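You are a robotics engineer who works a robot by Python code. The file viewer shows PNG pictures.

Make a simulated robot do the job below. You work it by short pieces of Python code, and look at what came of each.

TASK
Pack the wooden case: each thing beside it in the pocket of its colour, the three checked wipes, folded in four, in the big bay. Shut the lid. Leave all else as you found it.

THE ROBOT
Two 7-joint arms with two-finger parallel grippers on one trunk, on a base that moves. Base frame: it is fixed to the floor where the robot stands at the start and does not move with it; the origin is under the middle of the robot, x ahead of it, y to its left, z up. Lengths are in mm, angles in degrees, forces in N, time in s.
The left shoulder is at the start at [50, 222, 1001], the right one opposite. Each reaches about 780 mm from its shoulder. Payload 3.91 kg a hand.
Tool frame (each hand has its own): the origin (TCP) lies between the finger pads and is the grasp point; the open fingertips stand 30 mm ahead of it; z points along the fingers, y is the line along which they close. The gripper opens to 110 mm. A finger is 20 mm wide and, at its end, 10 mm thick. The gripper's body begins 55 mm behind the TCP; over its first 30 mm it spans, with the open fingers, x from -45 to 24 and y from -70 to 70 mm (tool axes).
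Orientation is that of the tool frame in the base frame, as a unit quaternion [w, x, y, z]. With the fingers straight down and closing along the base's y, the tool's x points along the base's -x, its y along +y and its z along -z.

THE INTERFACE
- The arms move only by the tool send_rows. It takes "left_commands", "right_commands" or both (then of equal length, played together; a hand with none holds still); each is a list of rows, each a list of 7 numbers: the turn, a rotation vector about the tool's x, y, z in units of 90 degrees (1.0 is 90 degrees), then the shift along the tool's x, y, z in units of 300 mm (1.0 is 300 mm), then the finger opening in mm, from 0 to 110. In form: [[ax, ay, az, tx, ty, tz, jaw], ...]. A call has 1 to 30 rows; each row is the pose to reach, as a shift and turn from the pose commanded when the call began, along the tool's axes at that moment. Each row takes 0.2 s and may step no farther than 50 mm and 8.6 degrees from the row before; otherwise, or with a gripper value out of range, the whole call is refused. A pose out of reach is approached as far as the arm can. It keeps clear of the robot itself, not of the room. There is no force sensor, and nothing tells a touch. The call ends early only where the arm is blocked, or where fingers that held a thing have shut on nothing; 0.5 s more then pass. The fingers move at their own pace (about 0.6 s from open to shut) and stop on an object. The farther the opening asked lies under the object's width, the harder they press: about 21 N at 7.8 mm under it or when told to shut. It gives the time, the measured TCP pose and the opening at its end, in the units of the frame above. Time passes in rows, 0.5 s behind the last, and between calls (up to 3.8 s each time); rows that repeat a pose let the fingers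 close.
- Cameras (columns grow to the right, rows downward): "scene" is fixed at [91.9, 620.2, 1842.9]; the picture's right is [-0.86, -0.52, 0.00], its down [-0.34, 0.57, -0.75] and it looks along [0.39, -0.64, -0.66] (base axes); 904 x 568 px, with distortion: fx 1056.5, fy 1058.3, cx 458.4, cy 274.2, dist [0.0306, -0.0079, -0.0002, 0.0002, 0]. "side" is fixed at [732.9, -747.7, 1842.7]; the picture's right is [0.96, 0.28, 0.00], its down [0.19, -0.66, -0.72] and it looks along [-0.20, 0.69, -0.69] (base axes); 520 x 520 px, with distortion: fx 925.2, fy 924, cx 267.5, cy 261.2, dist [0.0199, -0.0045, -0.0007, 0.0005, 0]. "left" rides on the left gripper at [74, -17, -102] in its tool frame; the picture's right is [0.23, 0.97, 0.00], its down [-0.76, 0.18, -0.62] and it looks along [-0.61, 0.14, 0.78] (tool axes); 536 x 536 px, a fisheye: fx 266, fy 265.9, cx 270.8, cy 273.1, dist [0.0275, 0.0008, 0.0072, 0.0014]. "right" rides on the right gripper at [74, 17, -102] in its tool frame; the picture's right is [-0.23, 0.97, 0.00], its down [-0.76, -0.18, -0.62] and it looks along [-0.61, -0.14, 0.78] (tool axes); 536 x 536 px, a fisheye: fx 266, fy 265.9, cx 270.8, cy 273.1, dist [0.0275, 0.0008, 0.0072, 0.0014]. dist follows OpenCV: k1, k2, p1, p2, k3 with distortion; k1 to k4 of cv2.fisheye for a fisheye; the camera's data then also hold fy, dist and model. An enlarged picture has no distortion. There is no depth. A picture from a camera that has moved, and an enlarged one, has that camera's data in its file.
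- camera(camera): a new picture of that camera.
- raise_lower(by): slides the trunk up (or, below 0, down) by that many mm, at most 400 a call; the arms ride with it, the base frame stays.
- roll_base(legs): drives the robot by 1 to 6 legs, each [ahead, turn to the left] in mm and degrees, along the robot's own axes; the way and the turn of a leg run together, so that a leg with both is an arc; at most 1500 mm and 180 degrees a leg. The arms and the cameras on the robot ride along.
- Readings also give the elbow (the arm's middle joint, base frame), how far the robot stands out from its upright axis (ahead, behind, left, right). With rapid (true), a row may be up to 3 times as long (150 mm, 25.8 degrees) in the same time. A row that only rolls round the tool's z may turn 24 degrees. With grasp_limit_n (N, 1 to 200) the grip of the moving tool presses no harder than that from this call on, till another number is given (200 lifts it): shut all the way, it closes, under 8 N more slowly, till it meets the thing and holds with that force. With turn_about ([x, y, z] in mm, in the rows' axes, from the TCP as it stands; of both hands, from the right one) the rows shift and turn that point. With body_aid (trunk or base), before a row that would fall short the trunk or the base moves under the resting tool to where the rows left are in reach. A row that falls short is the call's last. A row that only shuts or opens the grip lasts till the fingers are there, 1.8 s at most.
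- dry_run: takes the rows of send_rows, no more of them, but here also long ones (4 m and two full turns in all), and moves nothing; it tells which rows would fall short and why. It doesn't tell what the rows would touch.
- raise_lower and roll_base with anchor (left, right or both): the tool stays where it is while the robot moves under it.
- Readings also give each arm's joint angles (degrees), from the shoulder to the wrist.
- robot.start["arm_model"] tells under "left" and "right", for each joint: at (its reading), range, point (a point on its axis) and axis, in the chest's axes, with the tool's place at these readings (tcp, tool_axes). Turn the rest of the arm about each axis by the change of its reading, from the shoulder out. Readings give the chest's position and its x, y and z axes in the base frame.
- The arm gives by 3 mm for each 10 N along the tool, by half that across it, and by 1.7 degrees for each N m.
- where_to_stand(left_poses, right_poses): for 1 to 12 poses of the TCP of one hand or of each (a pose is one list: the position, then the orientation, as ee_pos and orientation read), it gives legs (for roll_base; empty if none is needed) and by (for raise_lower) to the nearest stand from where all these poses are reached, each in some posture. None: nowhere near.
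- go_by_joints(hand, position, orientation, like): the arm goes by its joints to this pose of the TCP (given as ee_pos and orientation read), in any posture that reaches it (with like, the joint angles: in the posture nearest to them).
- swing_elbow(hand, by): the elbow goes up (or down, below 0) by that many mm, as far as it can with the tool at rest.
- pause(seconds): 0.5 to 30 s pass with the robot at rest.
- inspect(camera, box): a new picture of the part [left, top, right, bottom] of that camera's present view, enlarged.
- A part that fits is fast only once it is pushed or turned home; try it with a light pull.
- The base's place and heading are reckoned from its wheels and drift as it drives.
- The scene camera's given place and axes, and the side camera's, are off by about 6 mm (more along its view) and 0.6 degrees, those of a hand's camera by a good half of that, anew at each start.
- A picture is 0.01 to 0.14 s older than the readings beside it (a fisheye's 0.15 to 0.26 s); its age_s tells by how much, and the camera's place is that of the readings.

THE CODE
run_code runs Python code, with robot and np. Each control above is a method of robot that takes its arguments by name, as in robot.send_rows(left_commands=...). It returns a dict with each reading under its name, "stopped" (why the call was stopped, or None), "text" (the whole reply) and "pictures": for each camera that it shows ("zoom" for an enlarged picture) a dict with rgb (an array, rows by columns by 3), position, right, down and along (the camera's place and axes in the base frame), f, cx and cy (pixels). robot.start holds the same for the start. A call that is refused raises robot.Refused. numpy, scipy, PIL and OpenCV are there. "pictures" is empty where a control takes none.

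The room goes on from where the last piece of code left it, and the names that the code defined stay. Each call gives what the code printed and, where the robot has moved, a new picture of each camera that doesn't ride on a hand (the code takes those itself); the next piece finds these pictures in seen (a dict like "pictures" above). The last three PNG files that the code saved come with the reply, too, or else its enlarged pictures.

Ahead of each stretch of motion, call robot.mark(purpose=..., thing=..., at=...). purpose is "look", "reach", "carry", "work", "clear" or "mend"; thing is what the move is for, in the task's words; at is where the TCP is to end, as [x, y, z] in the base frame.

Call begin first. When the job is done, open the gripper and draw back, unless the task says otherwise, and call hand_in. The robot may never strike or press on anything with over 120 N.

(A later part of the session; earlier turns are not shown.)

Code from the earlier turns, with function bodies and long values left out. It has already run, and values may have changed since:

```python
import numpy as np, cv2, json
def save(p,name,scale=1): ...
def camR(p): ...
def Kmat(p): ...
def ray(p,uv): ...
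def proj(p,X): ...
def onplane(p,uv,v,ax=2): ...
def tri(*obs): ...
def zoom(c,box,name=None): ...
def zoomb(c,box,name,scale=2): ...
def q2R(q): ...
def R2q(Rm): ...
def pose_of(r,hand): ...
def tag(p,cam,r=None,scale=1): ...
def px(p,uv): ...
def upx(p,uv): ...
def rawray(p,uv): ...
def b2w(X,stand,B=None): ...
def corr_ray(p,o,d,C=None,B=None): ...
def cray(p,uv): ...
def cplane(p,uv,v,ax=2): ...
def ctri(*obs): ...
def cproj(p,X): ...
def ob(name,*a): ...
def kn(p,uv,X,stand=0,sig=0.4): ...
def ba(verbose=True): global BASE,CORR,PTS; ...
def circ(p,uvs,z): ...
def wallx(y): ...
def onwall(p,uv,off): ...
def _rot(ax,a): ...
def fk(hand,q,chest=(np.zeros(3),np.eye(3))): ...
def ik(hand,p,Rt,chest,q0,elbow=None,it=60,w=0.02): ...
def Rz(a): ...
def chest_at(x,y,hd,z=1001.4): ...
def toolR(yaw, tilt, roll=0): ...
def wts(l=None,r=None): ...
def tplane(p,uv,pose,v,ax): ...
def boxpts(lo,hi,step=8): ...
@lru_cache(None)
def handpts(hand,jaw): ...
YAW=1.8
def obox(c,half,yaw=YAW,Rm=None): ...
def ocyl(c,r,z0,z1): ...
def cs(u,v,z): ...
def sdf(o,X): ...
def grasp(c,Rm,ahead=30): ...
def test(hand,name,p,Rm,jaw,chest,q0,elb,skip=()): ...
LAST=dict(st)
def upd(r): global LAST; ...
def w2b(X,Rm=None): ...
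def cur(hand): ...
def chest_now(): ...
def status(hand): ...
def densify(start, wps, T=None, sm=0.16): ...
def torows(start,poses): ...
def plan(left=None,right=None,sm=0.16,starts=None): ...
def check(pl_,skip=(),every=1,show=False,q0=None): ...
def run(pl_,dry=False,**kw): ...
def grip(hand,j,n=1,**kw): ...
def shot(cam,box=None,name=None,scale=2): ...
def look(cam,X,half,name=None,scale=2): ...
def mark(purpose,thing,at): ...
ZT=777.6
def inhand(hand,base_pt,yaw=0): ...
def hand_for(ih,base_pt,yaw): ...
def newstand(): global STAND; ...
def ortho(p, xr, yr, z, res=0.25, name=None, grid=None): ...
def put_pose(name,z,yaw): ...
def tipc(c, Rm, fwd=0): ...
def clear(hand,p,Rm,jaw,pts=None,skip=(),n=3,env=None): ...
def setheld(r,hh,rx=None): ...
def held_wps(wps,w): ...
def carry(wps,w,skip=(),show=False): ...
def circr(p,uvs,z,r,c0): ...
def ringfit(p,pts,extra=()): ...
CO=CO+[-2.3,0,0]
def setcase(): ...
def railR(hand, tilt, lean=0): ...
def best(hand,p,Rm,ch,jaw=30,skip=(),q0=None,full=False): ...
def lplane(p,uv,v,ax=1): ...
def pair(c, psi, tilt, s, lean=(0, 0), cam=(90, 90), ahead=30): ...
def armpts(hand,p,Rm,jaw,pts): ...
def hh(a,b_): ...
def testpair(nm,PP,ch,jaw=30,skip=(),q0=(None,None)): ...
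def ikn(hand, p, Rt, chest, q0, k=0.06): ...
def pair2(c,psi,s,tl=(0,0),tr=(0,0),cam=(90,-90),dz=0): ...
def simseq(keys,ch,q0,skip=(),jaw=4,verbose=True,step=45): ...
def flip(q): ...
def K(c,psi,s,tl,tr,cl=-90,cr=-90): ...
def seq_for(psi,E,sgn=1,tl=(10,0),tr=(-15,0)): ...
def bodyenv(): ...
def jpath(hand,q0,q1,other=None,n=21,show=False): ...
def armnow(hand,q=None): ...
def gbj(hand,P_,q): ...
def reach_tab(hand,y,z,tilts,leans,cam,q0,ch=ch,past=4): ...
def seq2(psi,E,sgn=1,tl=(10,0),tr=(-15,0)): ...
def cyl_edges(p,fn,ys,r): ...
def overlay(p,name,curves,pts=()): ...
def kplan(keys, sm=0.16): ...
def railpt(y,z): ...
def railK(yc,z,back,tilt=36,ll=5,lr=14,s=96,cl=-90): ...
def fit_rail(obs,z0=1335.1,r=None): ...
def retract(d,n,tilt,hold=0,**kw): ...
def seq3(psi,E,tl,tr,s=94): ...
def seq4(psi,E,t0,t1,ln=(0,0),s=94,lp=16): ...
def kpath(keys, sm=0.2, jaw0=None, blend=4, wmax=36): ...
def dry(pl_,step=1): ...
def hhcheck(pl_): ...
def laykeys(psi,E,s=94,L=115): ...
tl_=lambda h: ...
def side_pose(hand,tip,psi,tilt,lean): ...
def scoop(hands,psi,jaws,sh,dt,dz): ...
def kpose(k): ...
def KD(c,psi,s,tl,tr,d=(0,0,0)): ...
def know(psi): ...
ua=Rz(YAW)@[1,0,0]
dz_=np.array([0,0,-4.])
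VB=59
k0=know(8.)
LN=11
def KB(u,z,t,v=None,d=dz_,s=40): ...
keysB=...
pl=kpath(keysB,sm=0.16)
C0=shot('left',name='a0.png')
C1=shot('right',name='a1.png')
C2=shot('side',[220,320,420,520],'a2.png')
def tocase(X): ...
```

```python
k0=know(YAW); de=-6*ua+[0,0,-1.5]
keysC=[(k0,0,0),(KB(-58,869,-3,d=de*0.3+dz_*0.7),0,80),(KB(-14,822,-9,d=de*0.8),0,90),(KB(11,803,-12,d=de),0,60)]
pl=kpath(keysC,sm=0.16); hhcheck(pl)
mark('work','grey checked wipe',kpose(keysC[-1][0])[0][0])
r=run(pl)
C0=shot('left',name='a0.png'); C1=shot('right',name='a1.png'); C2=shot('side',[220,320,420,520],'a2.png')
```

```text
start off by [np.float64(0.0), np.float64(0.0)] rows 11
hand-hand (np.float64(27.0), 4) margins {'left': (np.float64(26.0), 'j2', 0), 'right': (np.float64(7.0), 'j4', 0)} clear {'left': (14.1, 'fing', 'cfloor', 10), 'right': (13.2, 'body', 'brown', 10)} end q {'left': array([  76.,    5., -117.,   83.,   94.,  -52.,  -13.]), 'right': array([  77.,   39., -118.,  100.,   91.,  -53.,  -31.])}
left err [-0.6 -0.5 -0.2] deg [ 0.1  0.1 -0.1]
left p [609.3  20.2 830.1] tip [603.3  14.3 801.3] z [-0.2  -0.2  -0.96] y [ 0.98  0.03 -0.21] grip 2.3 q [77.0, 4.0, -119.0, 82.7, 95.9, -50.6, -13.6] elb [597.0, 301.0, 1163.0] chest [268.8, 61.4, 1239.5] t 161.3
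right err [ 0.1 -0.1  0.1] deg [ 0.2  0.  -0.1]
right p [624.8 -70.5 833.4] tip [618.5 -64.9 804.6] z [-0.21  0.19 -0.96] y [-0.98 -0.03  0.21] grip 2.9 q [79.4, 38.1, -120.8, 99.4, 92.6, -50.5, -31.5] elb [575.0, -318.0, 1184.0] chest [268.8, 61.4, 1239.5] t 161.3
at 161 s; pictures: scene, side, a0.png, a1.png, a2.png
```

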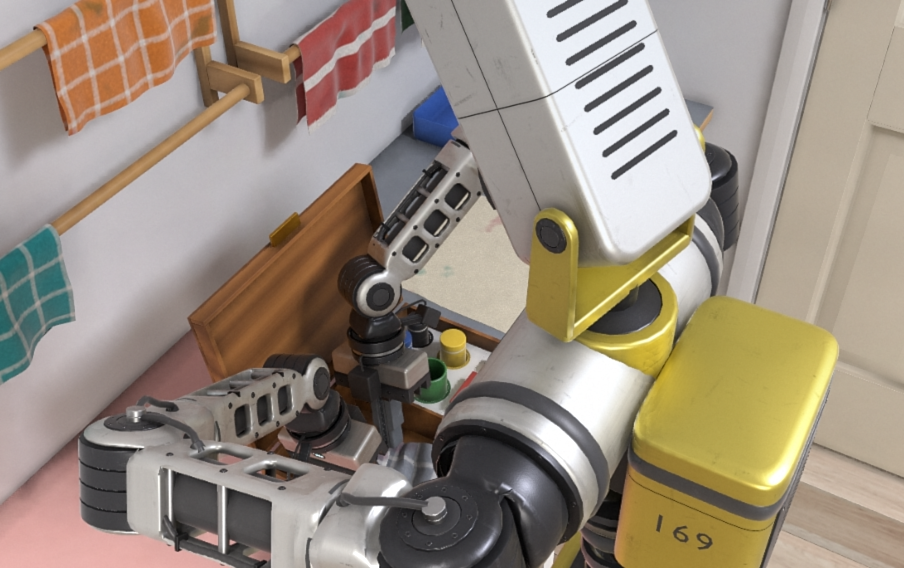

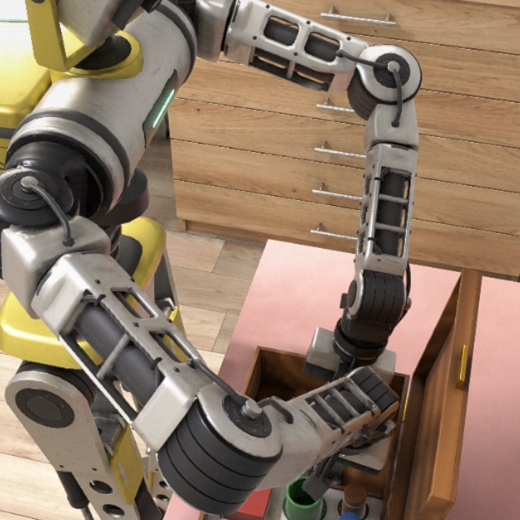

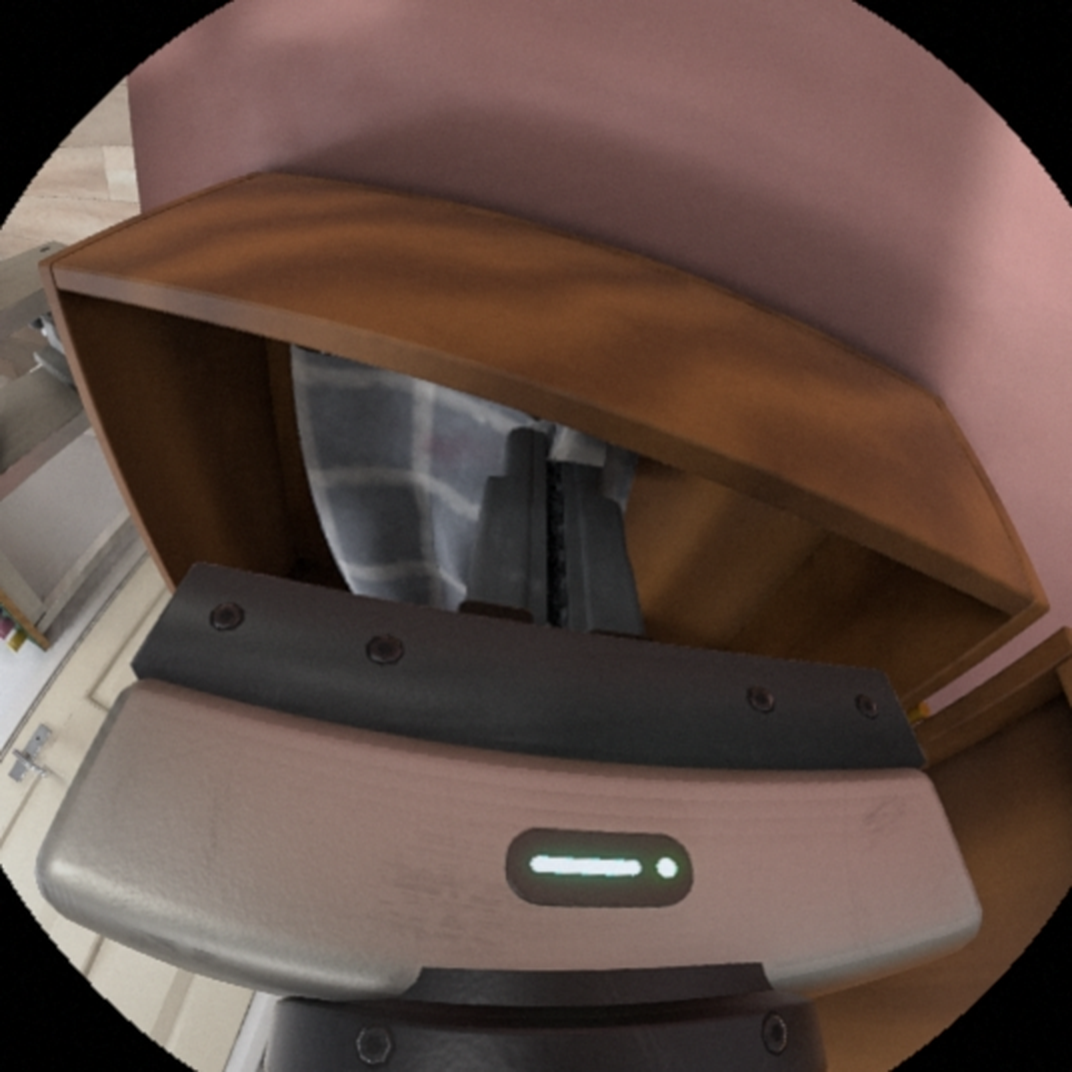

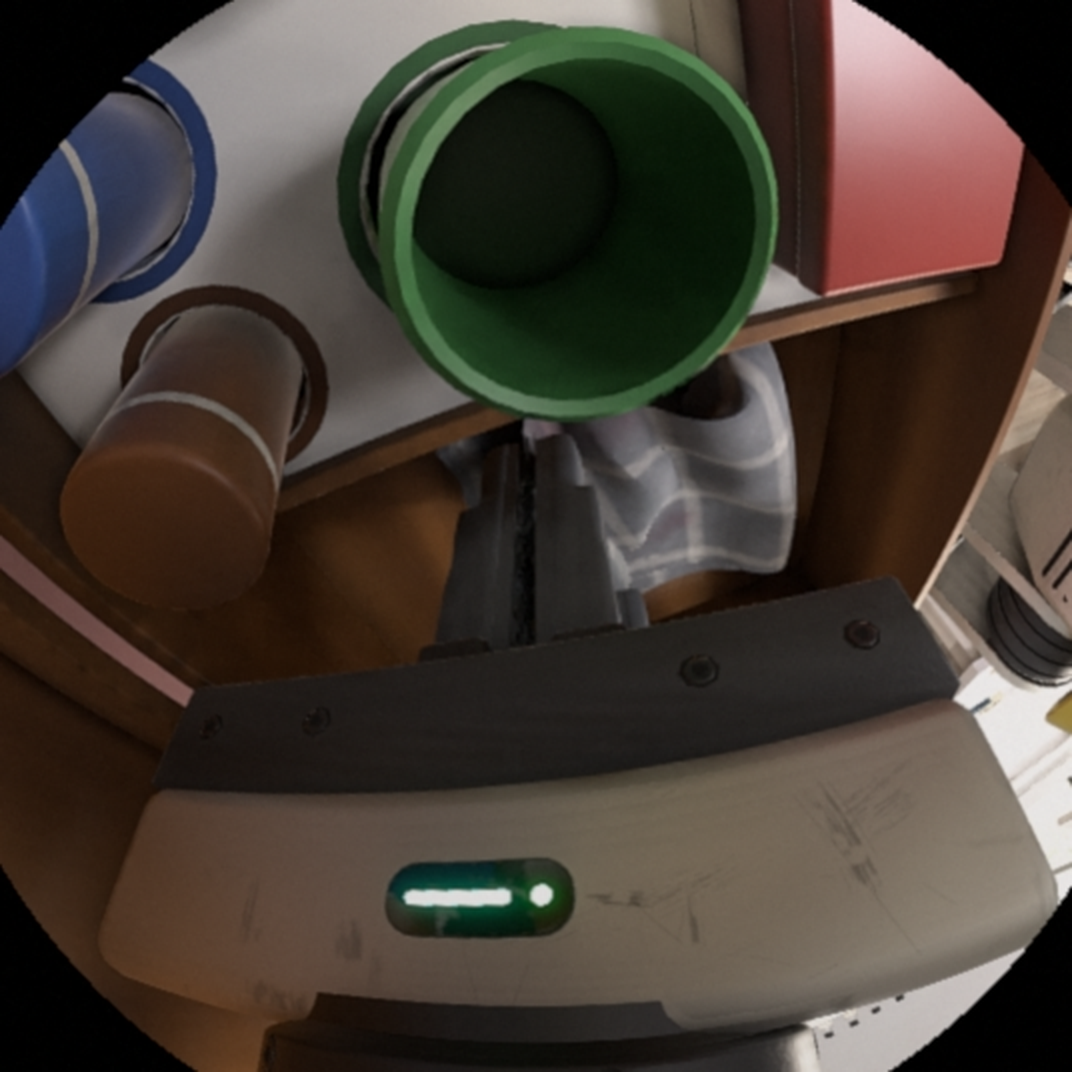

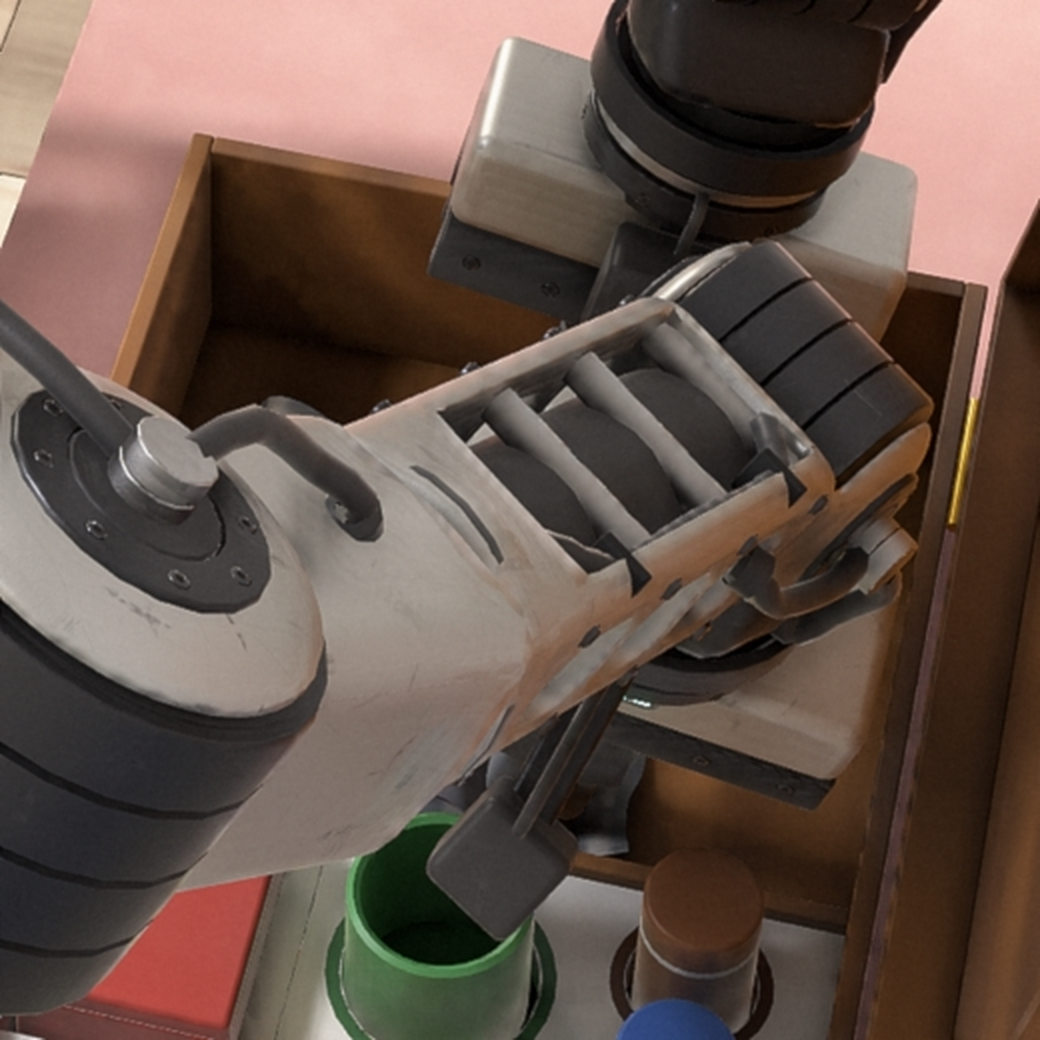

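```python
k0=know(YAW)
keysD=[(k0,22,0),(KB(13,807,-12,d=de),34,12),(KB(19,840,-10,d=de),42,70),(KB(5,930,0,VB+8,d=(0,0,0),s=50),42,150)]
pl=kpath(keysD,sm=0.14); hhcheck(pl)
mark('clear','grey checked wipe',kpose(keysD[-1][0])[0][0])
r=run(pl)
C0=look('left',cs(-20,66,790),110,'a0.png'); C1=look('right',cs(-20,66,790),110,'a1.png')
```

```text
start off by [np.float64(0.0), np.float64(0.0)] rows 10
hand-hand (np.float64(27.0), 0) margins {'left': (np.float64(27.0), 'j2', 0), 'right': (np.float64(18.0), 'j4', 8)} clear {'left': (12.3, 'fing', 'cfloor', 0), 'right': (13.3, 'body', 'brown', 0)} end q {'left': array([  97.,   11., -115.,  109.,   87.,  -54.,    7.]), 'right': array([  96.,   50., -117.,  126.,   82.,  -59.,  -14.])}
left err [ 0.6  1.  -0.6] deg [-0.   0.1  0. ]
left p [603.7  39.4 958.8] tip [603.9  33.7 929.4] z [ 0.01 -0.19 -0.98] y [ 1.    0.03 -0.  ] grip 41.4 q [97.9, 11.2, -116.1, 109.3, 88.0, -53.4, 7.1] elb [601.0, 339.0, 1270.0] chest [269.0, 61.3, 1238.6] t 163.7
right err [ 0.4 -0.1 -0.2] deg [-0.   0.4 -0.3]
right p [607.  -73.1 959.2] tip [606.7 -67.4 929.7] z [-0.01  0.19 -0.98] y [-1.   -0.03  0.01] grip 41.9 q [97.4, 49.6, -119.1, 125.9, 83.0, -57.7, -13.9] elb [544.0, -365.0, 1256.0] chest [269.0, 61.3, 1238.6] t 163.7
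at 164 s; pictures: scene, side, a0.png, a1.png
```

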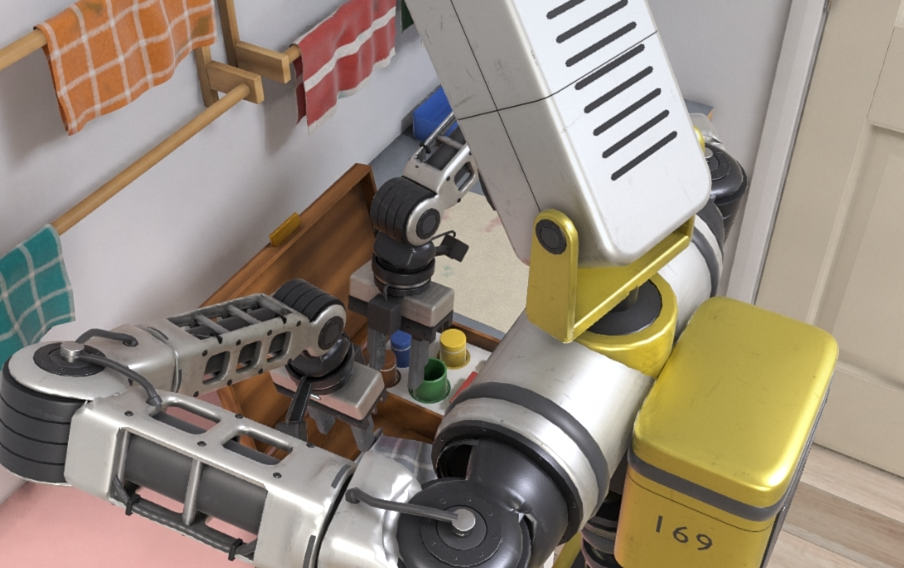

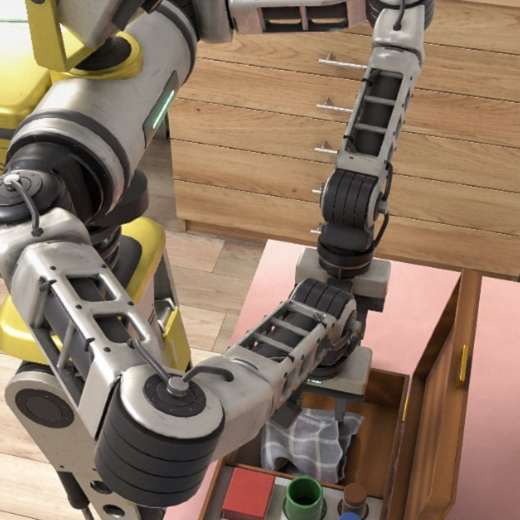

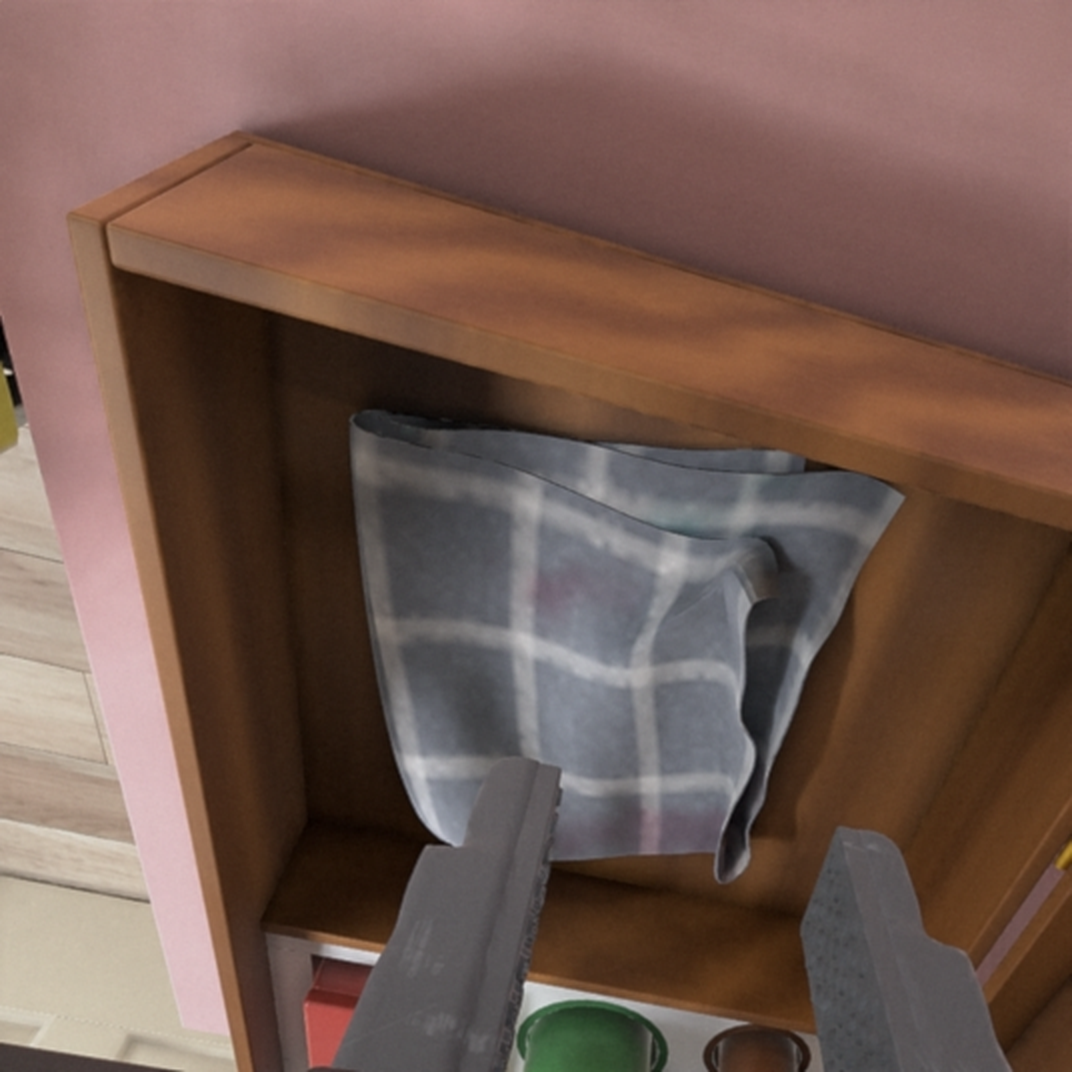

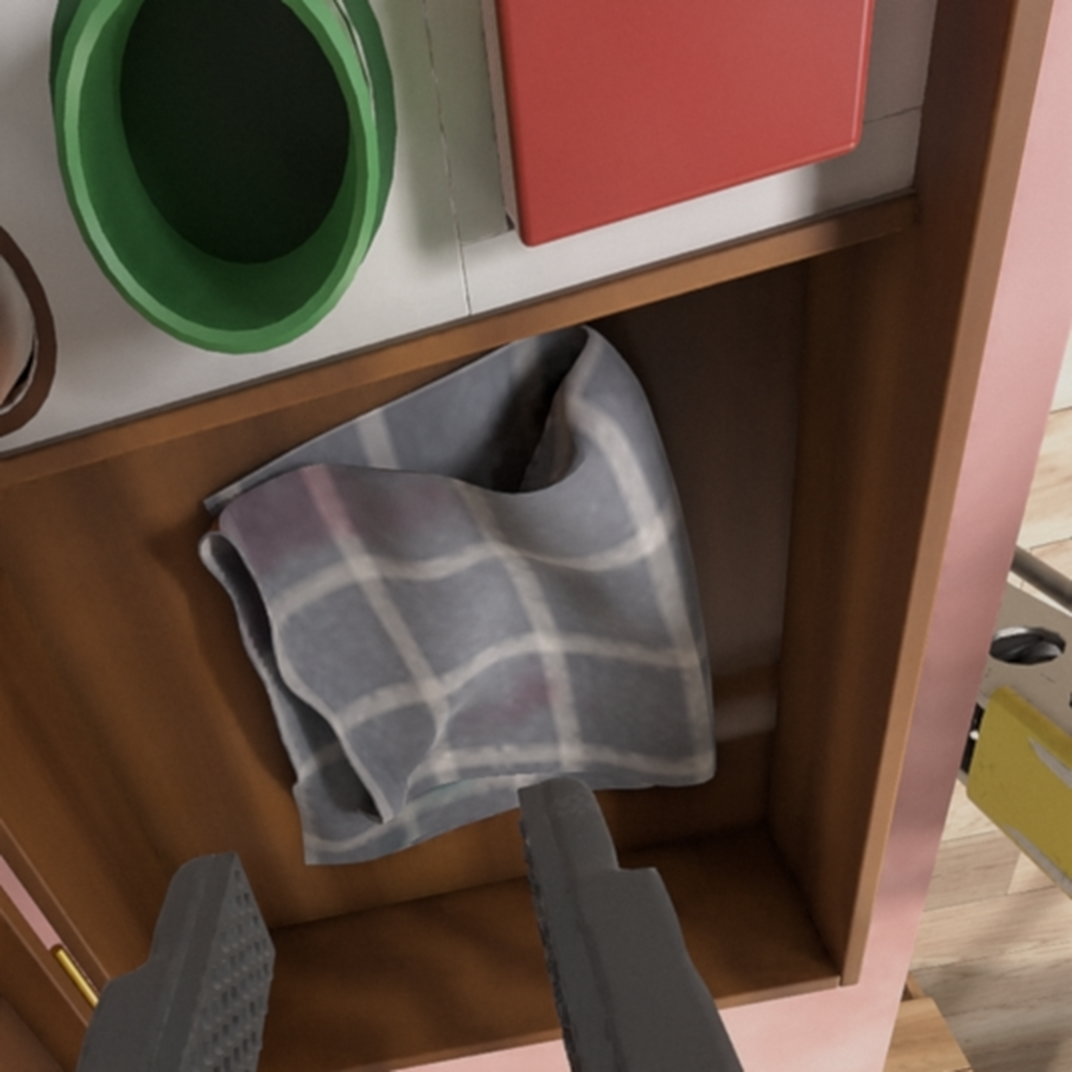

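```python
for nm,l,r_ in [('top corner',(752,603),(385,822)),('2nd corner',(904,495),(306,863)),('fold corner',(722,882),(203,545)),('fold2 left',(352,420),(712,778)),('cross mid',(520,640),(545,645)),('cross',(640,676),(430,690)),('cross2',(650,785),(365,570))]:
    X,e=ctri((C0,l),(C1,r_)); print(nm,tocase(X),e)
print('3rd',tocase(cplane(C0,(804,455),788)))
C2=shot('side',[230,380,390,500],'a2.png')
```

```text
top corner [ 20.9 100.9 808.5] [0.0, 0.0]
2nd corner [ 53.7 126.7 786.9] [0.5, 0.5]
fold corner [ 39.3   9.4 810.8] [2.4, 2.4]
fold2 left [-78.7 117.2 802.3] [0.4, 0.4]
cross mid [-35.9  66.6 792. ] [1.2, 1.2]
cross [ -1.7  67.7 798.2] [0.6, 0.6]
cross2 [  7.9  31.1 797.1] [0.1, 0.1]
3rd [ 25.8 130.  788. ]
at 164 s; pictures: a2.png
```

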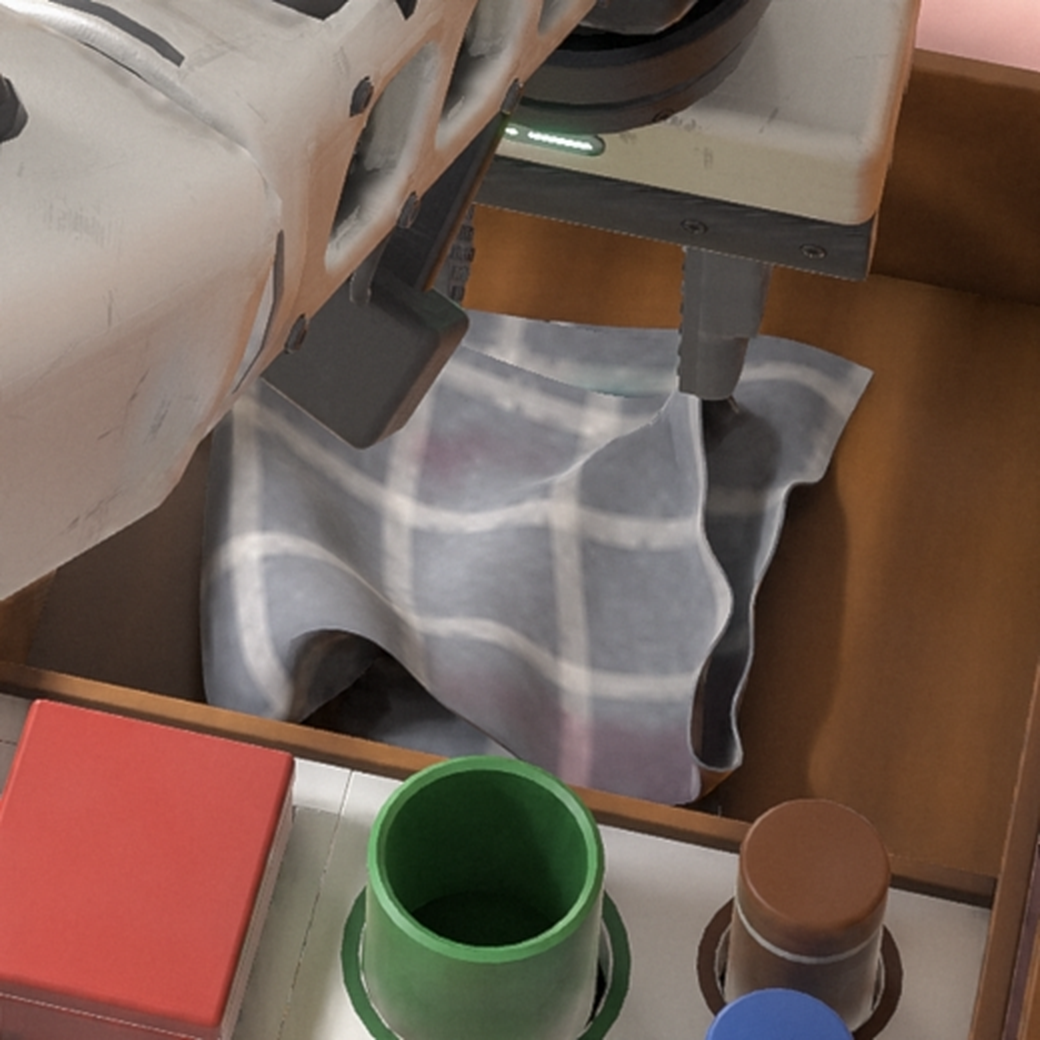

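```python
def LP(u,v,z,t=11,ln=5): return side_pose('left',cs(u,v,z),YAW,t,ln)
wps=[(*LP(48,116,850),0,150),(*LP(53,116,800),0,110),(*LP(53,116,787.4),0,30),(*LP(52,116,787.2),0,5),(*LP(34,116,787.6),0,35),(*LP(33,116,789),0,8),(*LP(33,114,835),0,90)]
pl=plan(left=wps,sm=0.08); check(pl,skip=('cfloor',))
S0,out=pl; pR,RR=cur('right'); AR=armpts('right',pR,RR,42,fk('right',LAST['right_joint angles'],chest_now())[2])
print(min(hh(armpts('left',p,Rm,j,None),AR) for p,Rm,j in out['left'])); print([tuple(tocase(p+30*Rm[:,2])) for p,Rm,j in out['left']][4:])
```

```text
left 16 rows; worst [((6.0, 'body', 'cL'), 8), ((6.1, 'body', 'cL'), 7), ((6.1, 'body', 'cL'), 9)] end q [  89.    0. -127.   99.   67.  -52.   20.]
38.0
[(np.float64(51.6), np.float64(116.0), np.float64(813.4)), (np.float64(52.9), np.float64(116.0), np.float64(798.2)), (np.float64(53.0), np.float64(116.0), np.float64(791.7)), (np.float64(52.6), np.float64(116.0), np.float64(787.7)), (np.float64(49.7), np.float64(116.0), np.float64(787.3)), (np.float64(43.1), np.float64(116.0), np.float64(787.4)), (np.float64(36.4), np.float64(116.0), np.float64(787.6)), (np.float64(33.4), np.float64(116.0), np.float64(789.2)), (np.float64(33.0), np.float64(115.5), np.float64(800.4)), (np.float64(33.0), np.float64(114.7), np.float64(818.2)), (np.float64(33.0), np.float64(114.1), np.float64(832.7)), (np.float64(33.0), np.float64(114.0), np.float64(835.0))]
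at 164 s; pictures: none, as the robot has not moved
```

```python
def LP(u,v,z,t=10,ln=1): return side_pose('left',cs(u,v,z),YAW,t,ln)
wps=[(*LP(48,116,850),0,150),(*LP(53,116,800),0,110),(*LP(53,116,786.9),0,30),(*LP(52,116,786.7),0,5),(*LP(34,116,787.1),0,35),(*LP(33,116,788.5),0,8),(*LP(25,108,850),0,90)]
pl=plan(left=wps,sm=0.08); check(pl,skip=('cfloor',))
S0,out=pl; print(min(hh(armpts('left',p,Rm,j,None),AR) for p,Rm,j in out['left']))
mark('mend','grey checked wipe',LP(34,116,787)[0])
r=run(pl)
C0=look('left',cs(0,80,790),110,'a0.png'); C1=look('right',cs(-10,80,790),80,'a1.png')
```

```text
left 17 rows; worst [((6.4, 'fing', 'table'), 8), ((6.5, 'fing', 'table'), 9), ((6.7, 'fing', 'table'), 10)] end q [  91.   -3. -125.   98.   74.  -57.   19.]
21.0
left err [ 0.  -0.1  0.5] deg [-0.   0.1 -0.1]
left p [618.4  24.6 880. ] tip [623.6  24.2 850.4] z [ 0.17 -0.01 -0.98] y [0.98 0.03 0.17] grip 0.0 q [89.3, -2.0, -122.9, 98.1, 72.4, -59.1, 17.7] elb [607.0, 272.0, 1223.0] chest [268.9, 61.4, 1237.6] t 167.4
at 167 s; pictures: scene, side, a0.png, a1.png
```

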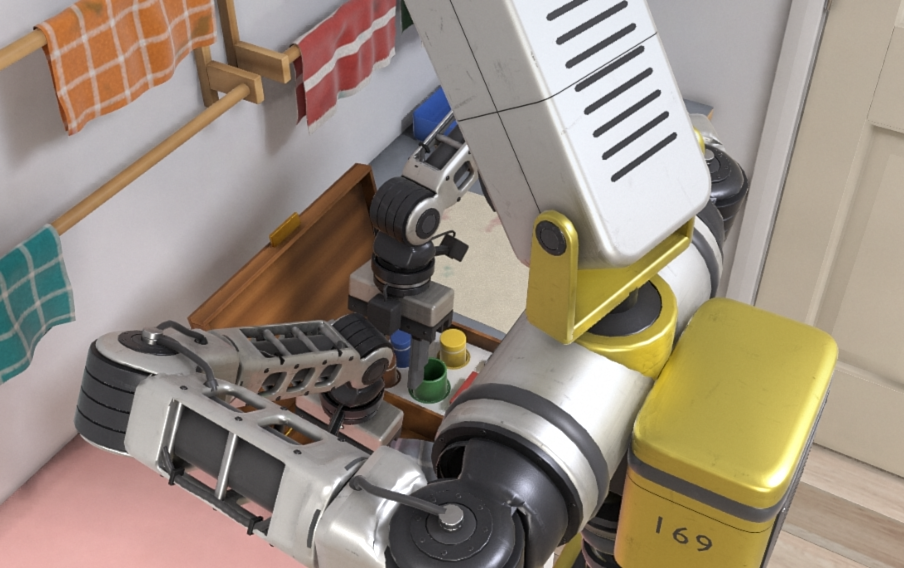

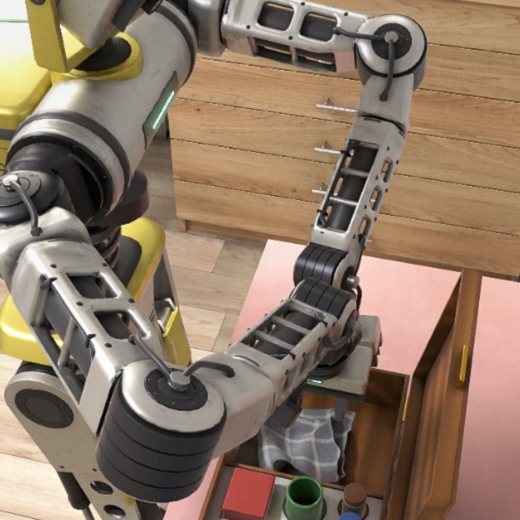

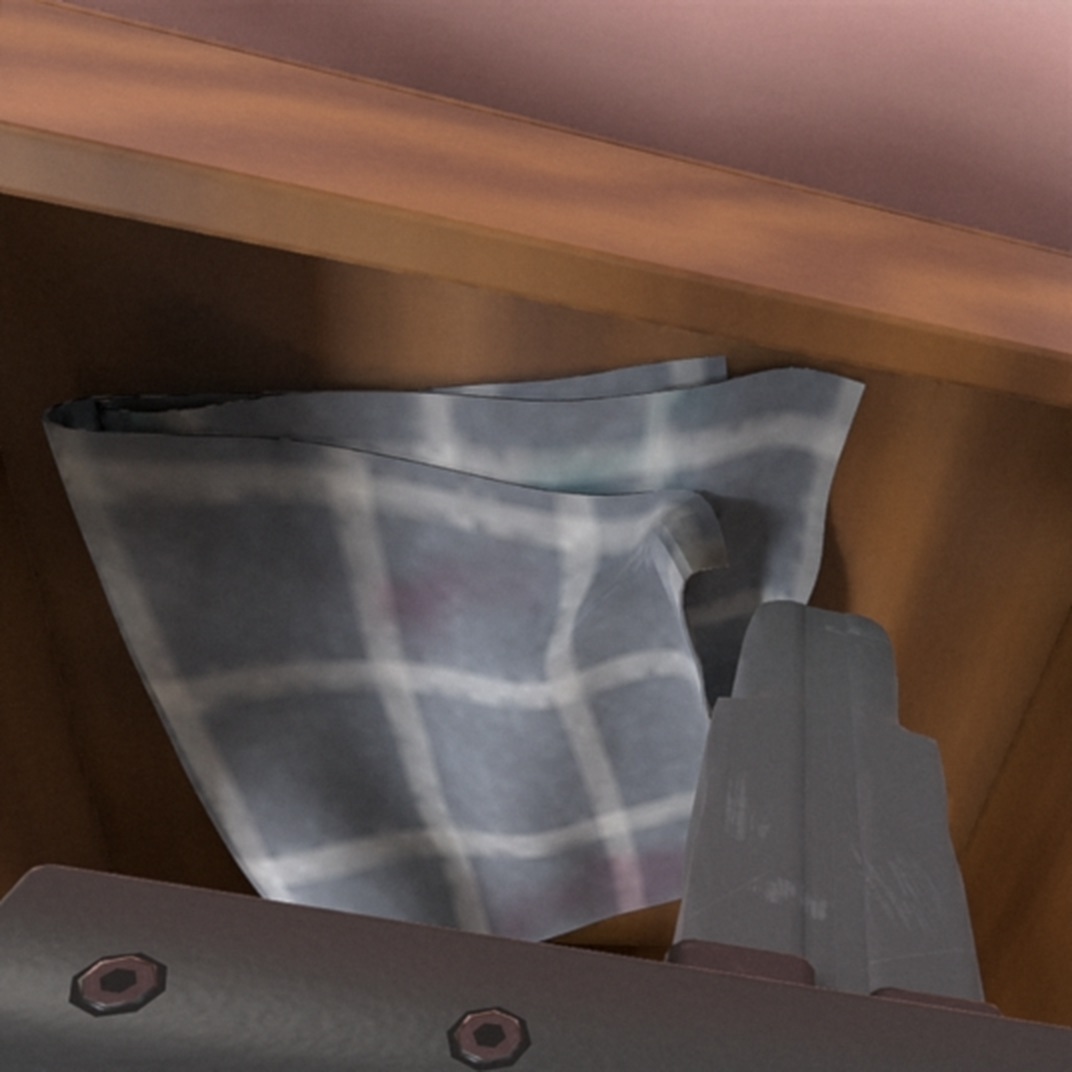

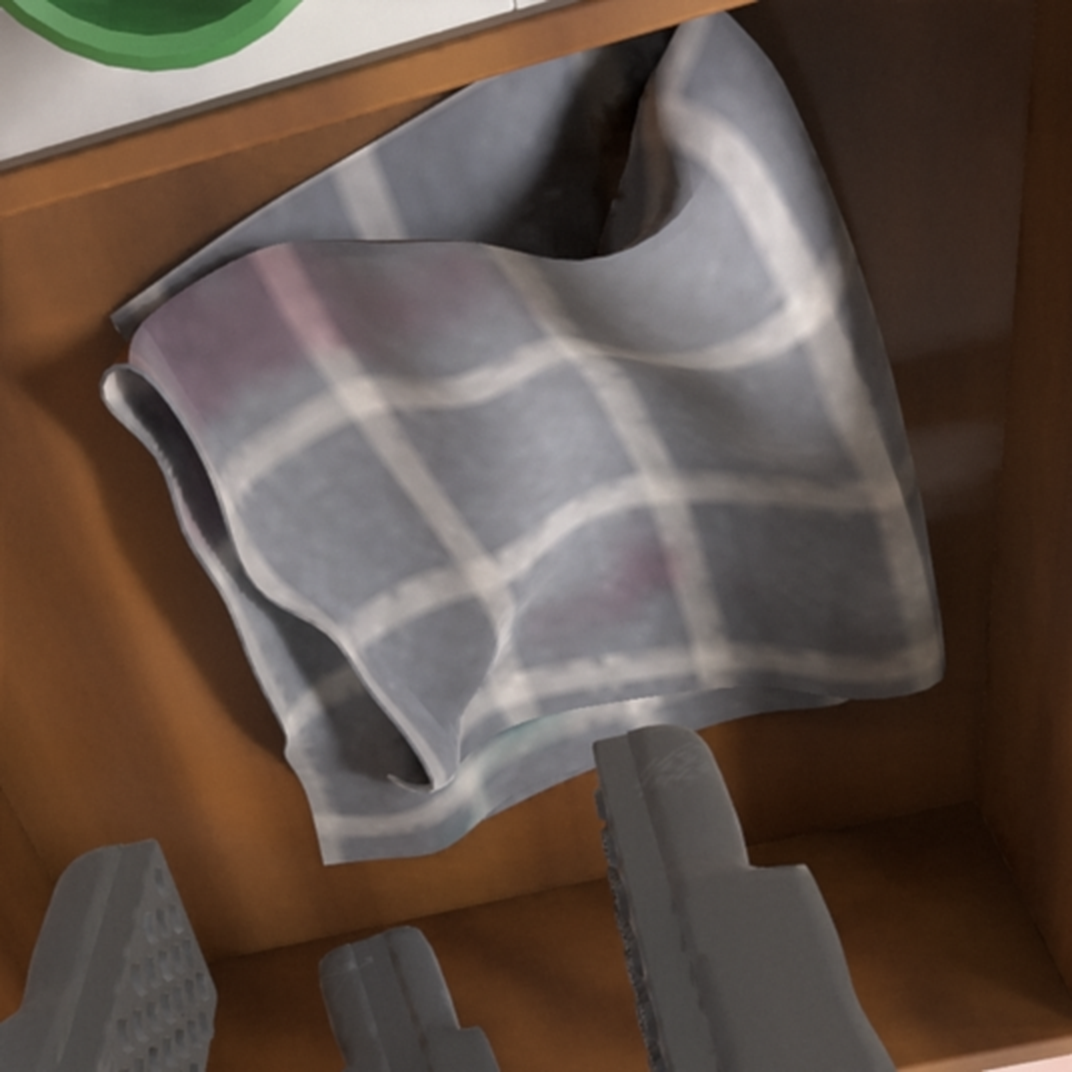

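```python
for nm,l,r_ in [('L4 tip',(727,567),(388,773)),('L4 ridge end',(690,575),(440,790)),('L3',(865,383),(324,863)),('fold2 left',(45,415),(942,680)),('cross',(558,690),(490,585))]:
    X,e=ctri((C0,l),(C1,r_)); print(nm,tocase(X),e)
print('L2',tocase(cplane(C0,(725,356),786)))
Z=look('left',cs(18,102,803),30,'a0.png')
```

```text
L4 tip [ 19.8  99.8 803.9] [0.4, 0.4]
L4 ridge end [ 11.2 101.1 811.4] [0.6, 0.6]
L3 [ 41.6 131.6 788. ] [0.5, 0.5]
fold2 left [-87.2 109.1 802.7] [0.1, 0.1]
cross [ -7.7  67.3 800.7] [0.8, 0.8]
L2 [ 15.4 131.  786. ]
at 167 s; pictures: a0.png
```

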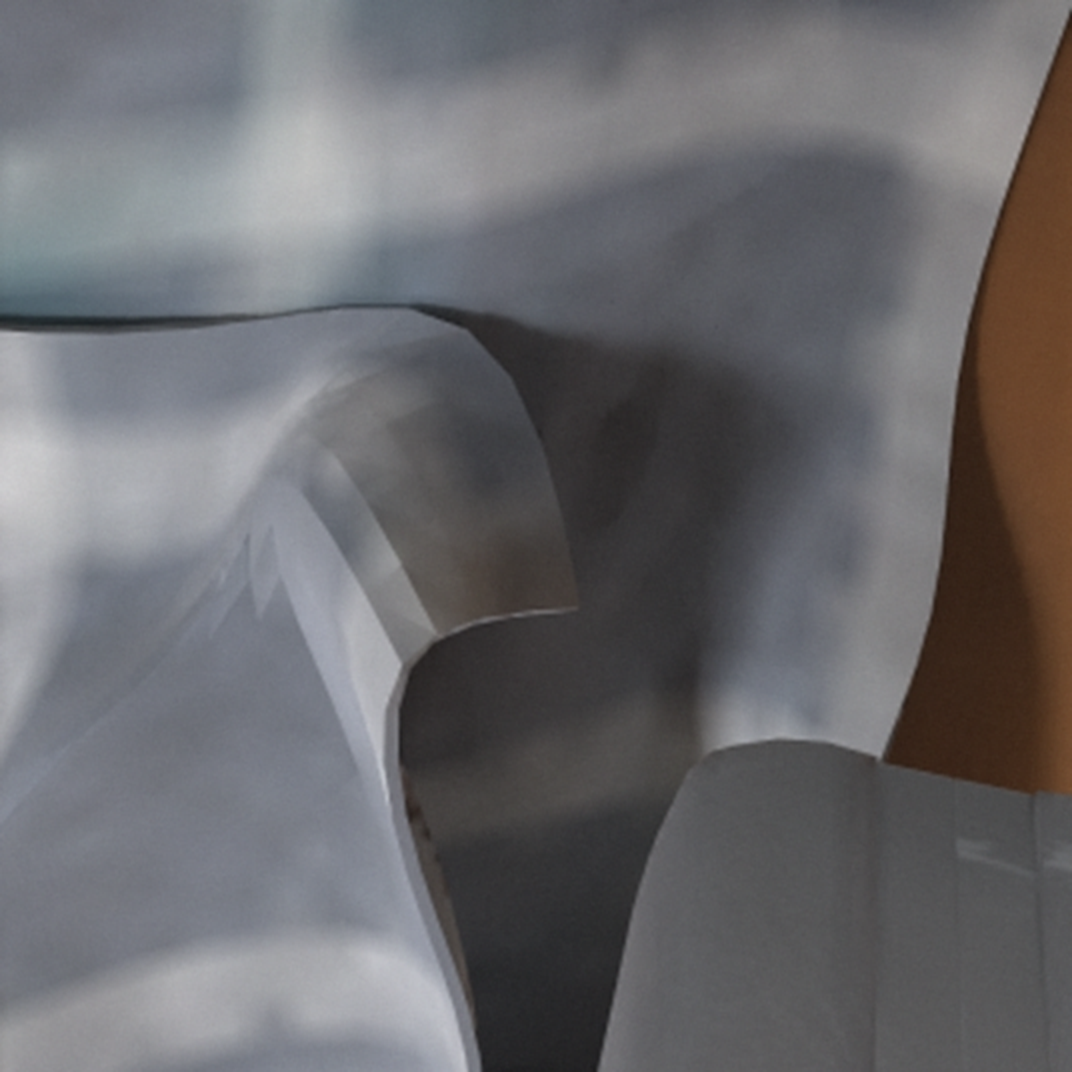

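```python
wps=[(*LP(-14,88,825,4,4),0,100),(*LP(-12,88,794,2,3),0,70),(*LP(4,98,792.5,0,2),0,45),(*LP(22,110,791.5,0,1),0,45),(*LP(23,111,788,0,1),0,12),(*LP(23,111,788.2,0,1),0,1),(*LP(23,112,810,0,2),0,70),(*LP(10,112,880,0,8),20,130)]
pl=plan(left=wps,sm=0.08); check(pl,skip=('cfloor','table'))
S0,out=pl; print(min(hh(armpts('left',p,Rm,j,None),AR) for p,Rm,j in out['left']))
mark('mend','grey checked wipe',LP(23,111,788)[0])
r=run(pl)
C0=look('left',cs(-10,80,790),100,'a0.png'); C1=look('right',cs(-10,80,790),80,'a1.png')
```

```text
left 18 rows; worst [((24.2, 'body', 'cL'), 10), ((24.8, 'body', 'cL'), 11), ((26.1, 'body', 'cL'), 9)] end q [  90.    7. -118.  102.   83.  -55.    7.]
6.0
left err [-0.6  0.2  0.3] deg [ 0.1 -0.2  0.3]
left p [607.8  32.2 910. ] tip [608.   28.1 880.3] z [ 0.01 -0.14 -0.99] y [1.   0.04 0.  ] grip 20.0 q [90.2, 7.1, -117.6, 102.4, 82.4, -55.2, 7.5] elb [605.0, 317.9, 1231.0] chest [269.0, 61.3, 1238.9] t 171.3
at 171 s; pictures: scene, side, a0.png, a1.png
```

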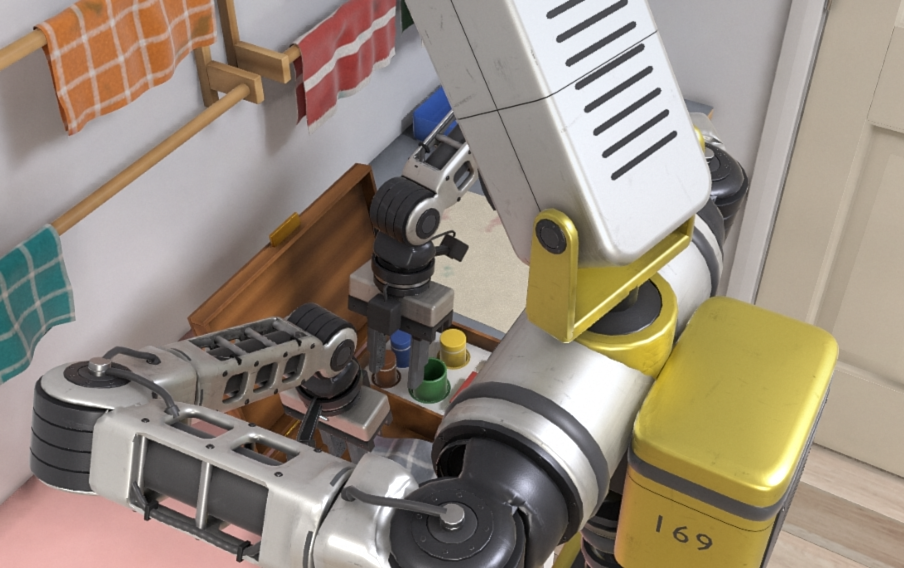

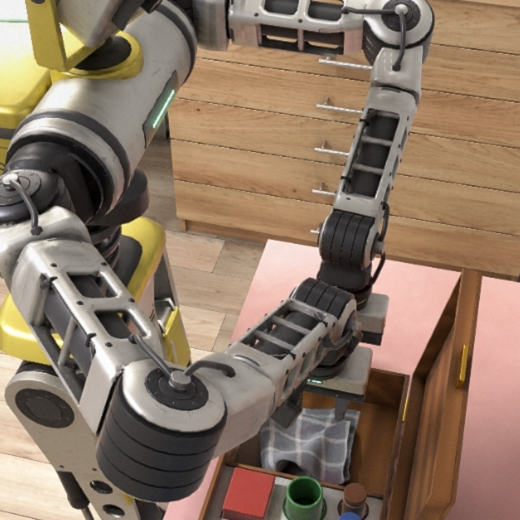

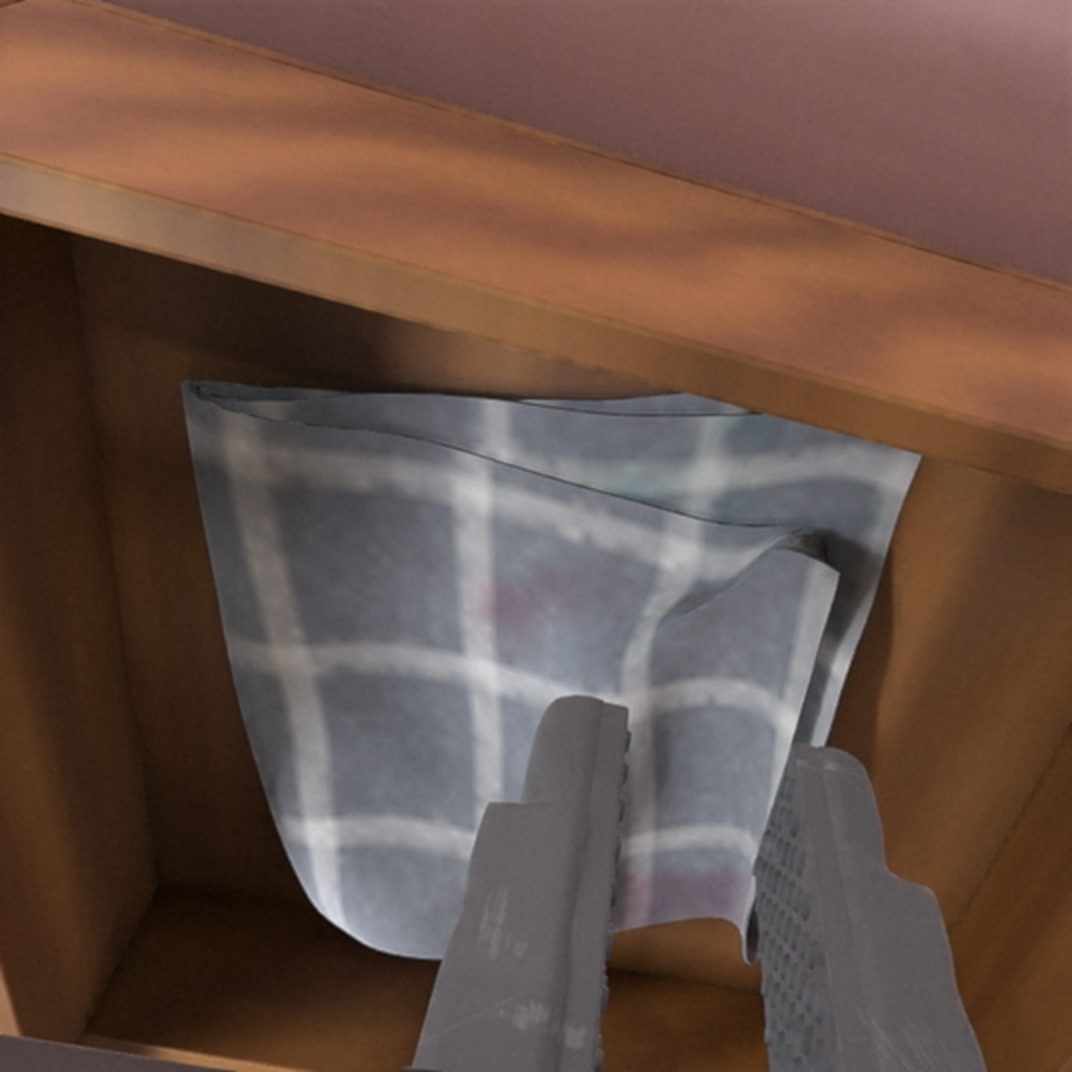

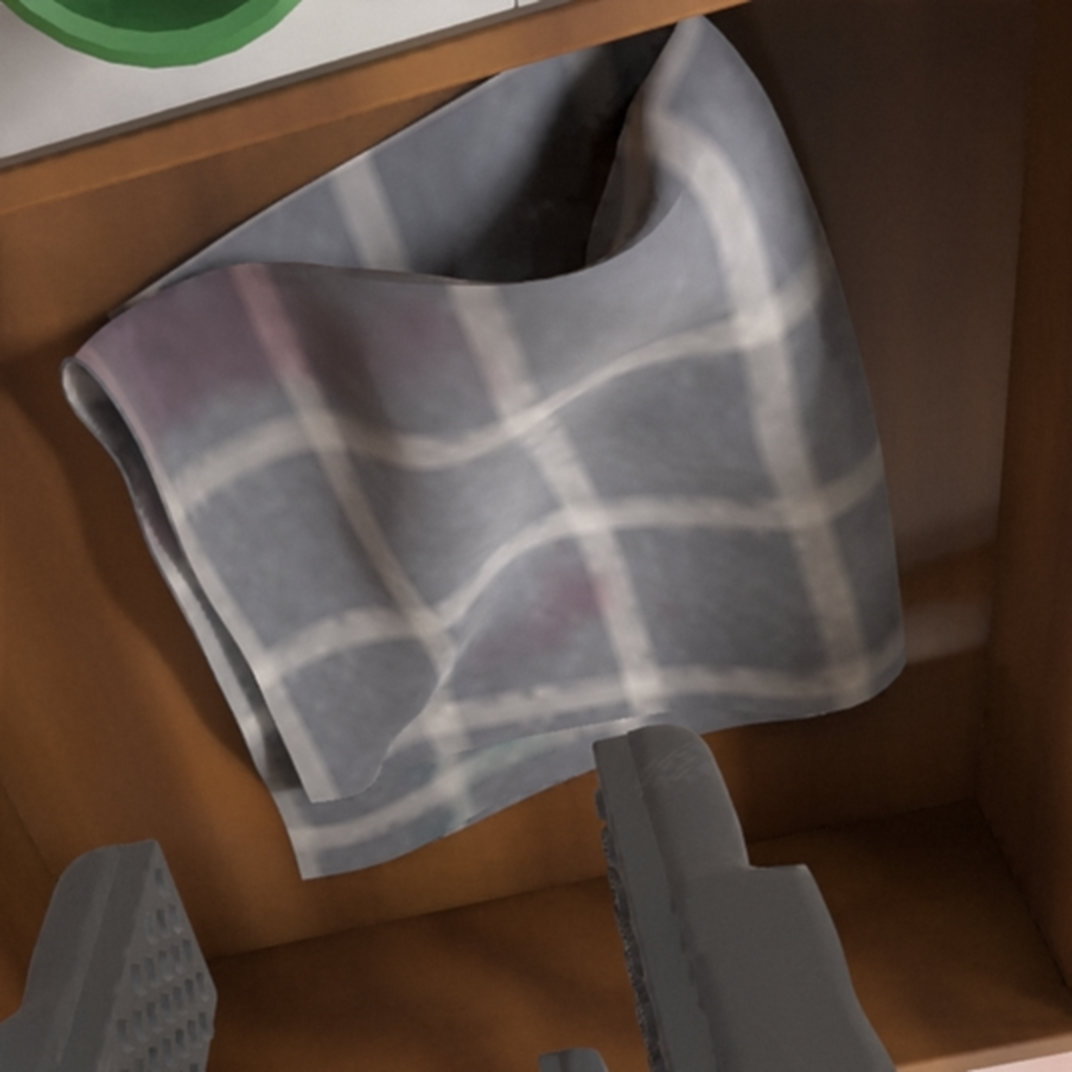

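```python
for nm,l,r_ in [('L4 edge end',(838,574),(312,801)),('cross',(637,703),(430,630)),('cross mid',(480,672),(590,520)),('cross fold',(300,660),(800,515)),('cross fold L',(245,455),(850,675)),('cross L',(476,492),(645,692))]:
    X,e=ctri((C0,l),(C1,r_)); print(nm,tocase(X),e)
print('L3',tocase(cplane(C1,(302,879),787)))
print('L2 stripe',tocase(cplane(C0,(690,394),786)))
C2=shot('side',[250,385,370,495],'a2.png')
```

```text
L4 edge end [ 37.3 106.6 798. ] [0.5, 0.5]
cross [  5.4  72.3 802. ] [0.1, 0.1]
cross mid [-27.1  64.8 791.6] [0.4, 0.4]
cross fold [-61.3  66.7 803.6] [0.1, 0.1]
cross fold L [-70.5 104.2 800.9] [0.4, 0.4]
cross L [-32.  103.3 792.5] [0.1, 0.1]
L3 [ 48.3 135.3 787. ]
L2 stripe [  3. 127. 786.]
at 171 s; pictures: a2.png
```

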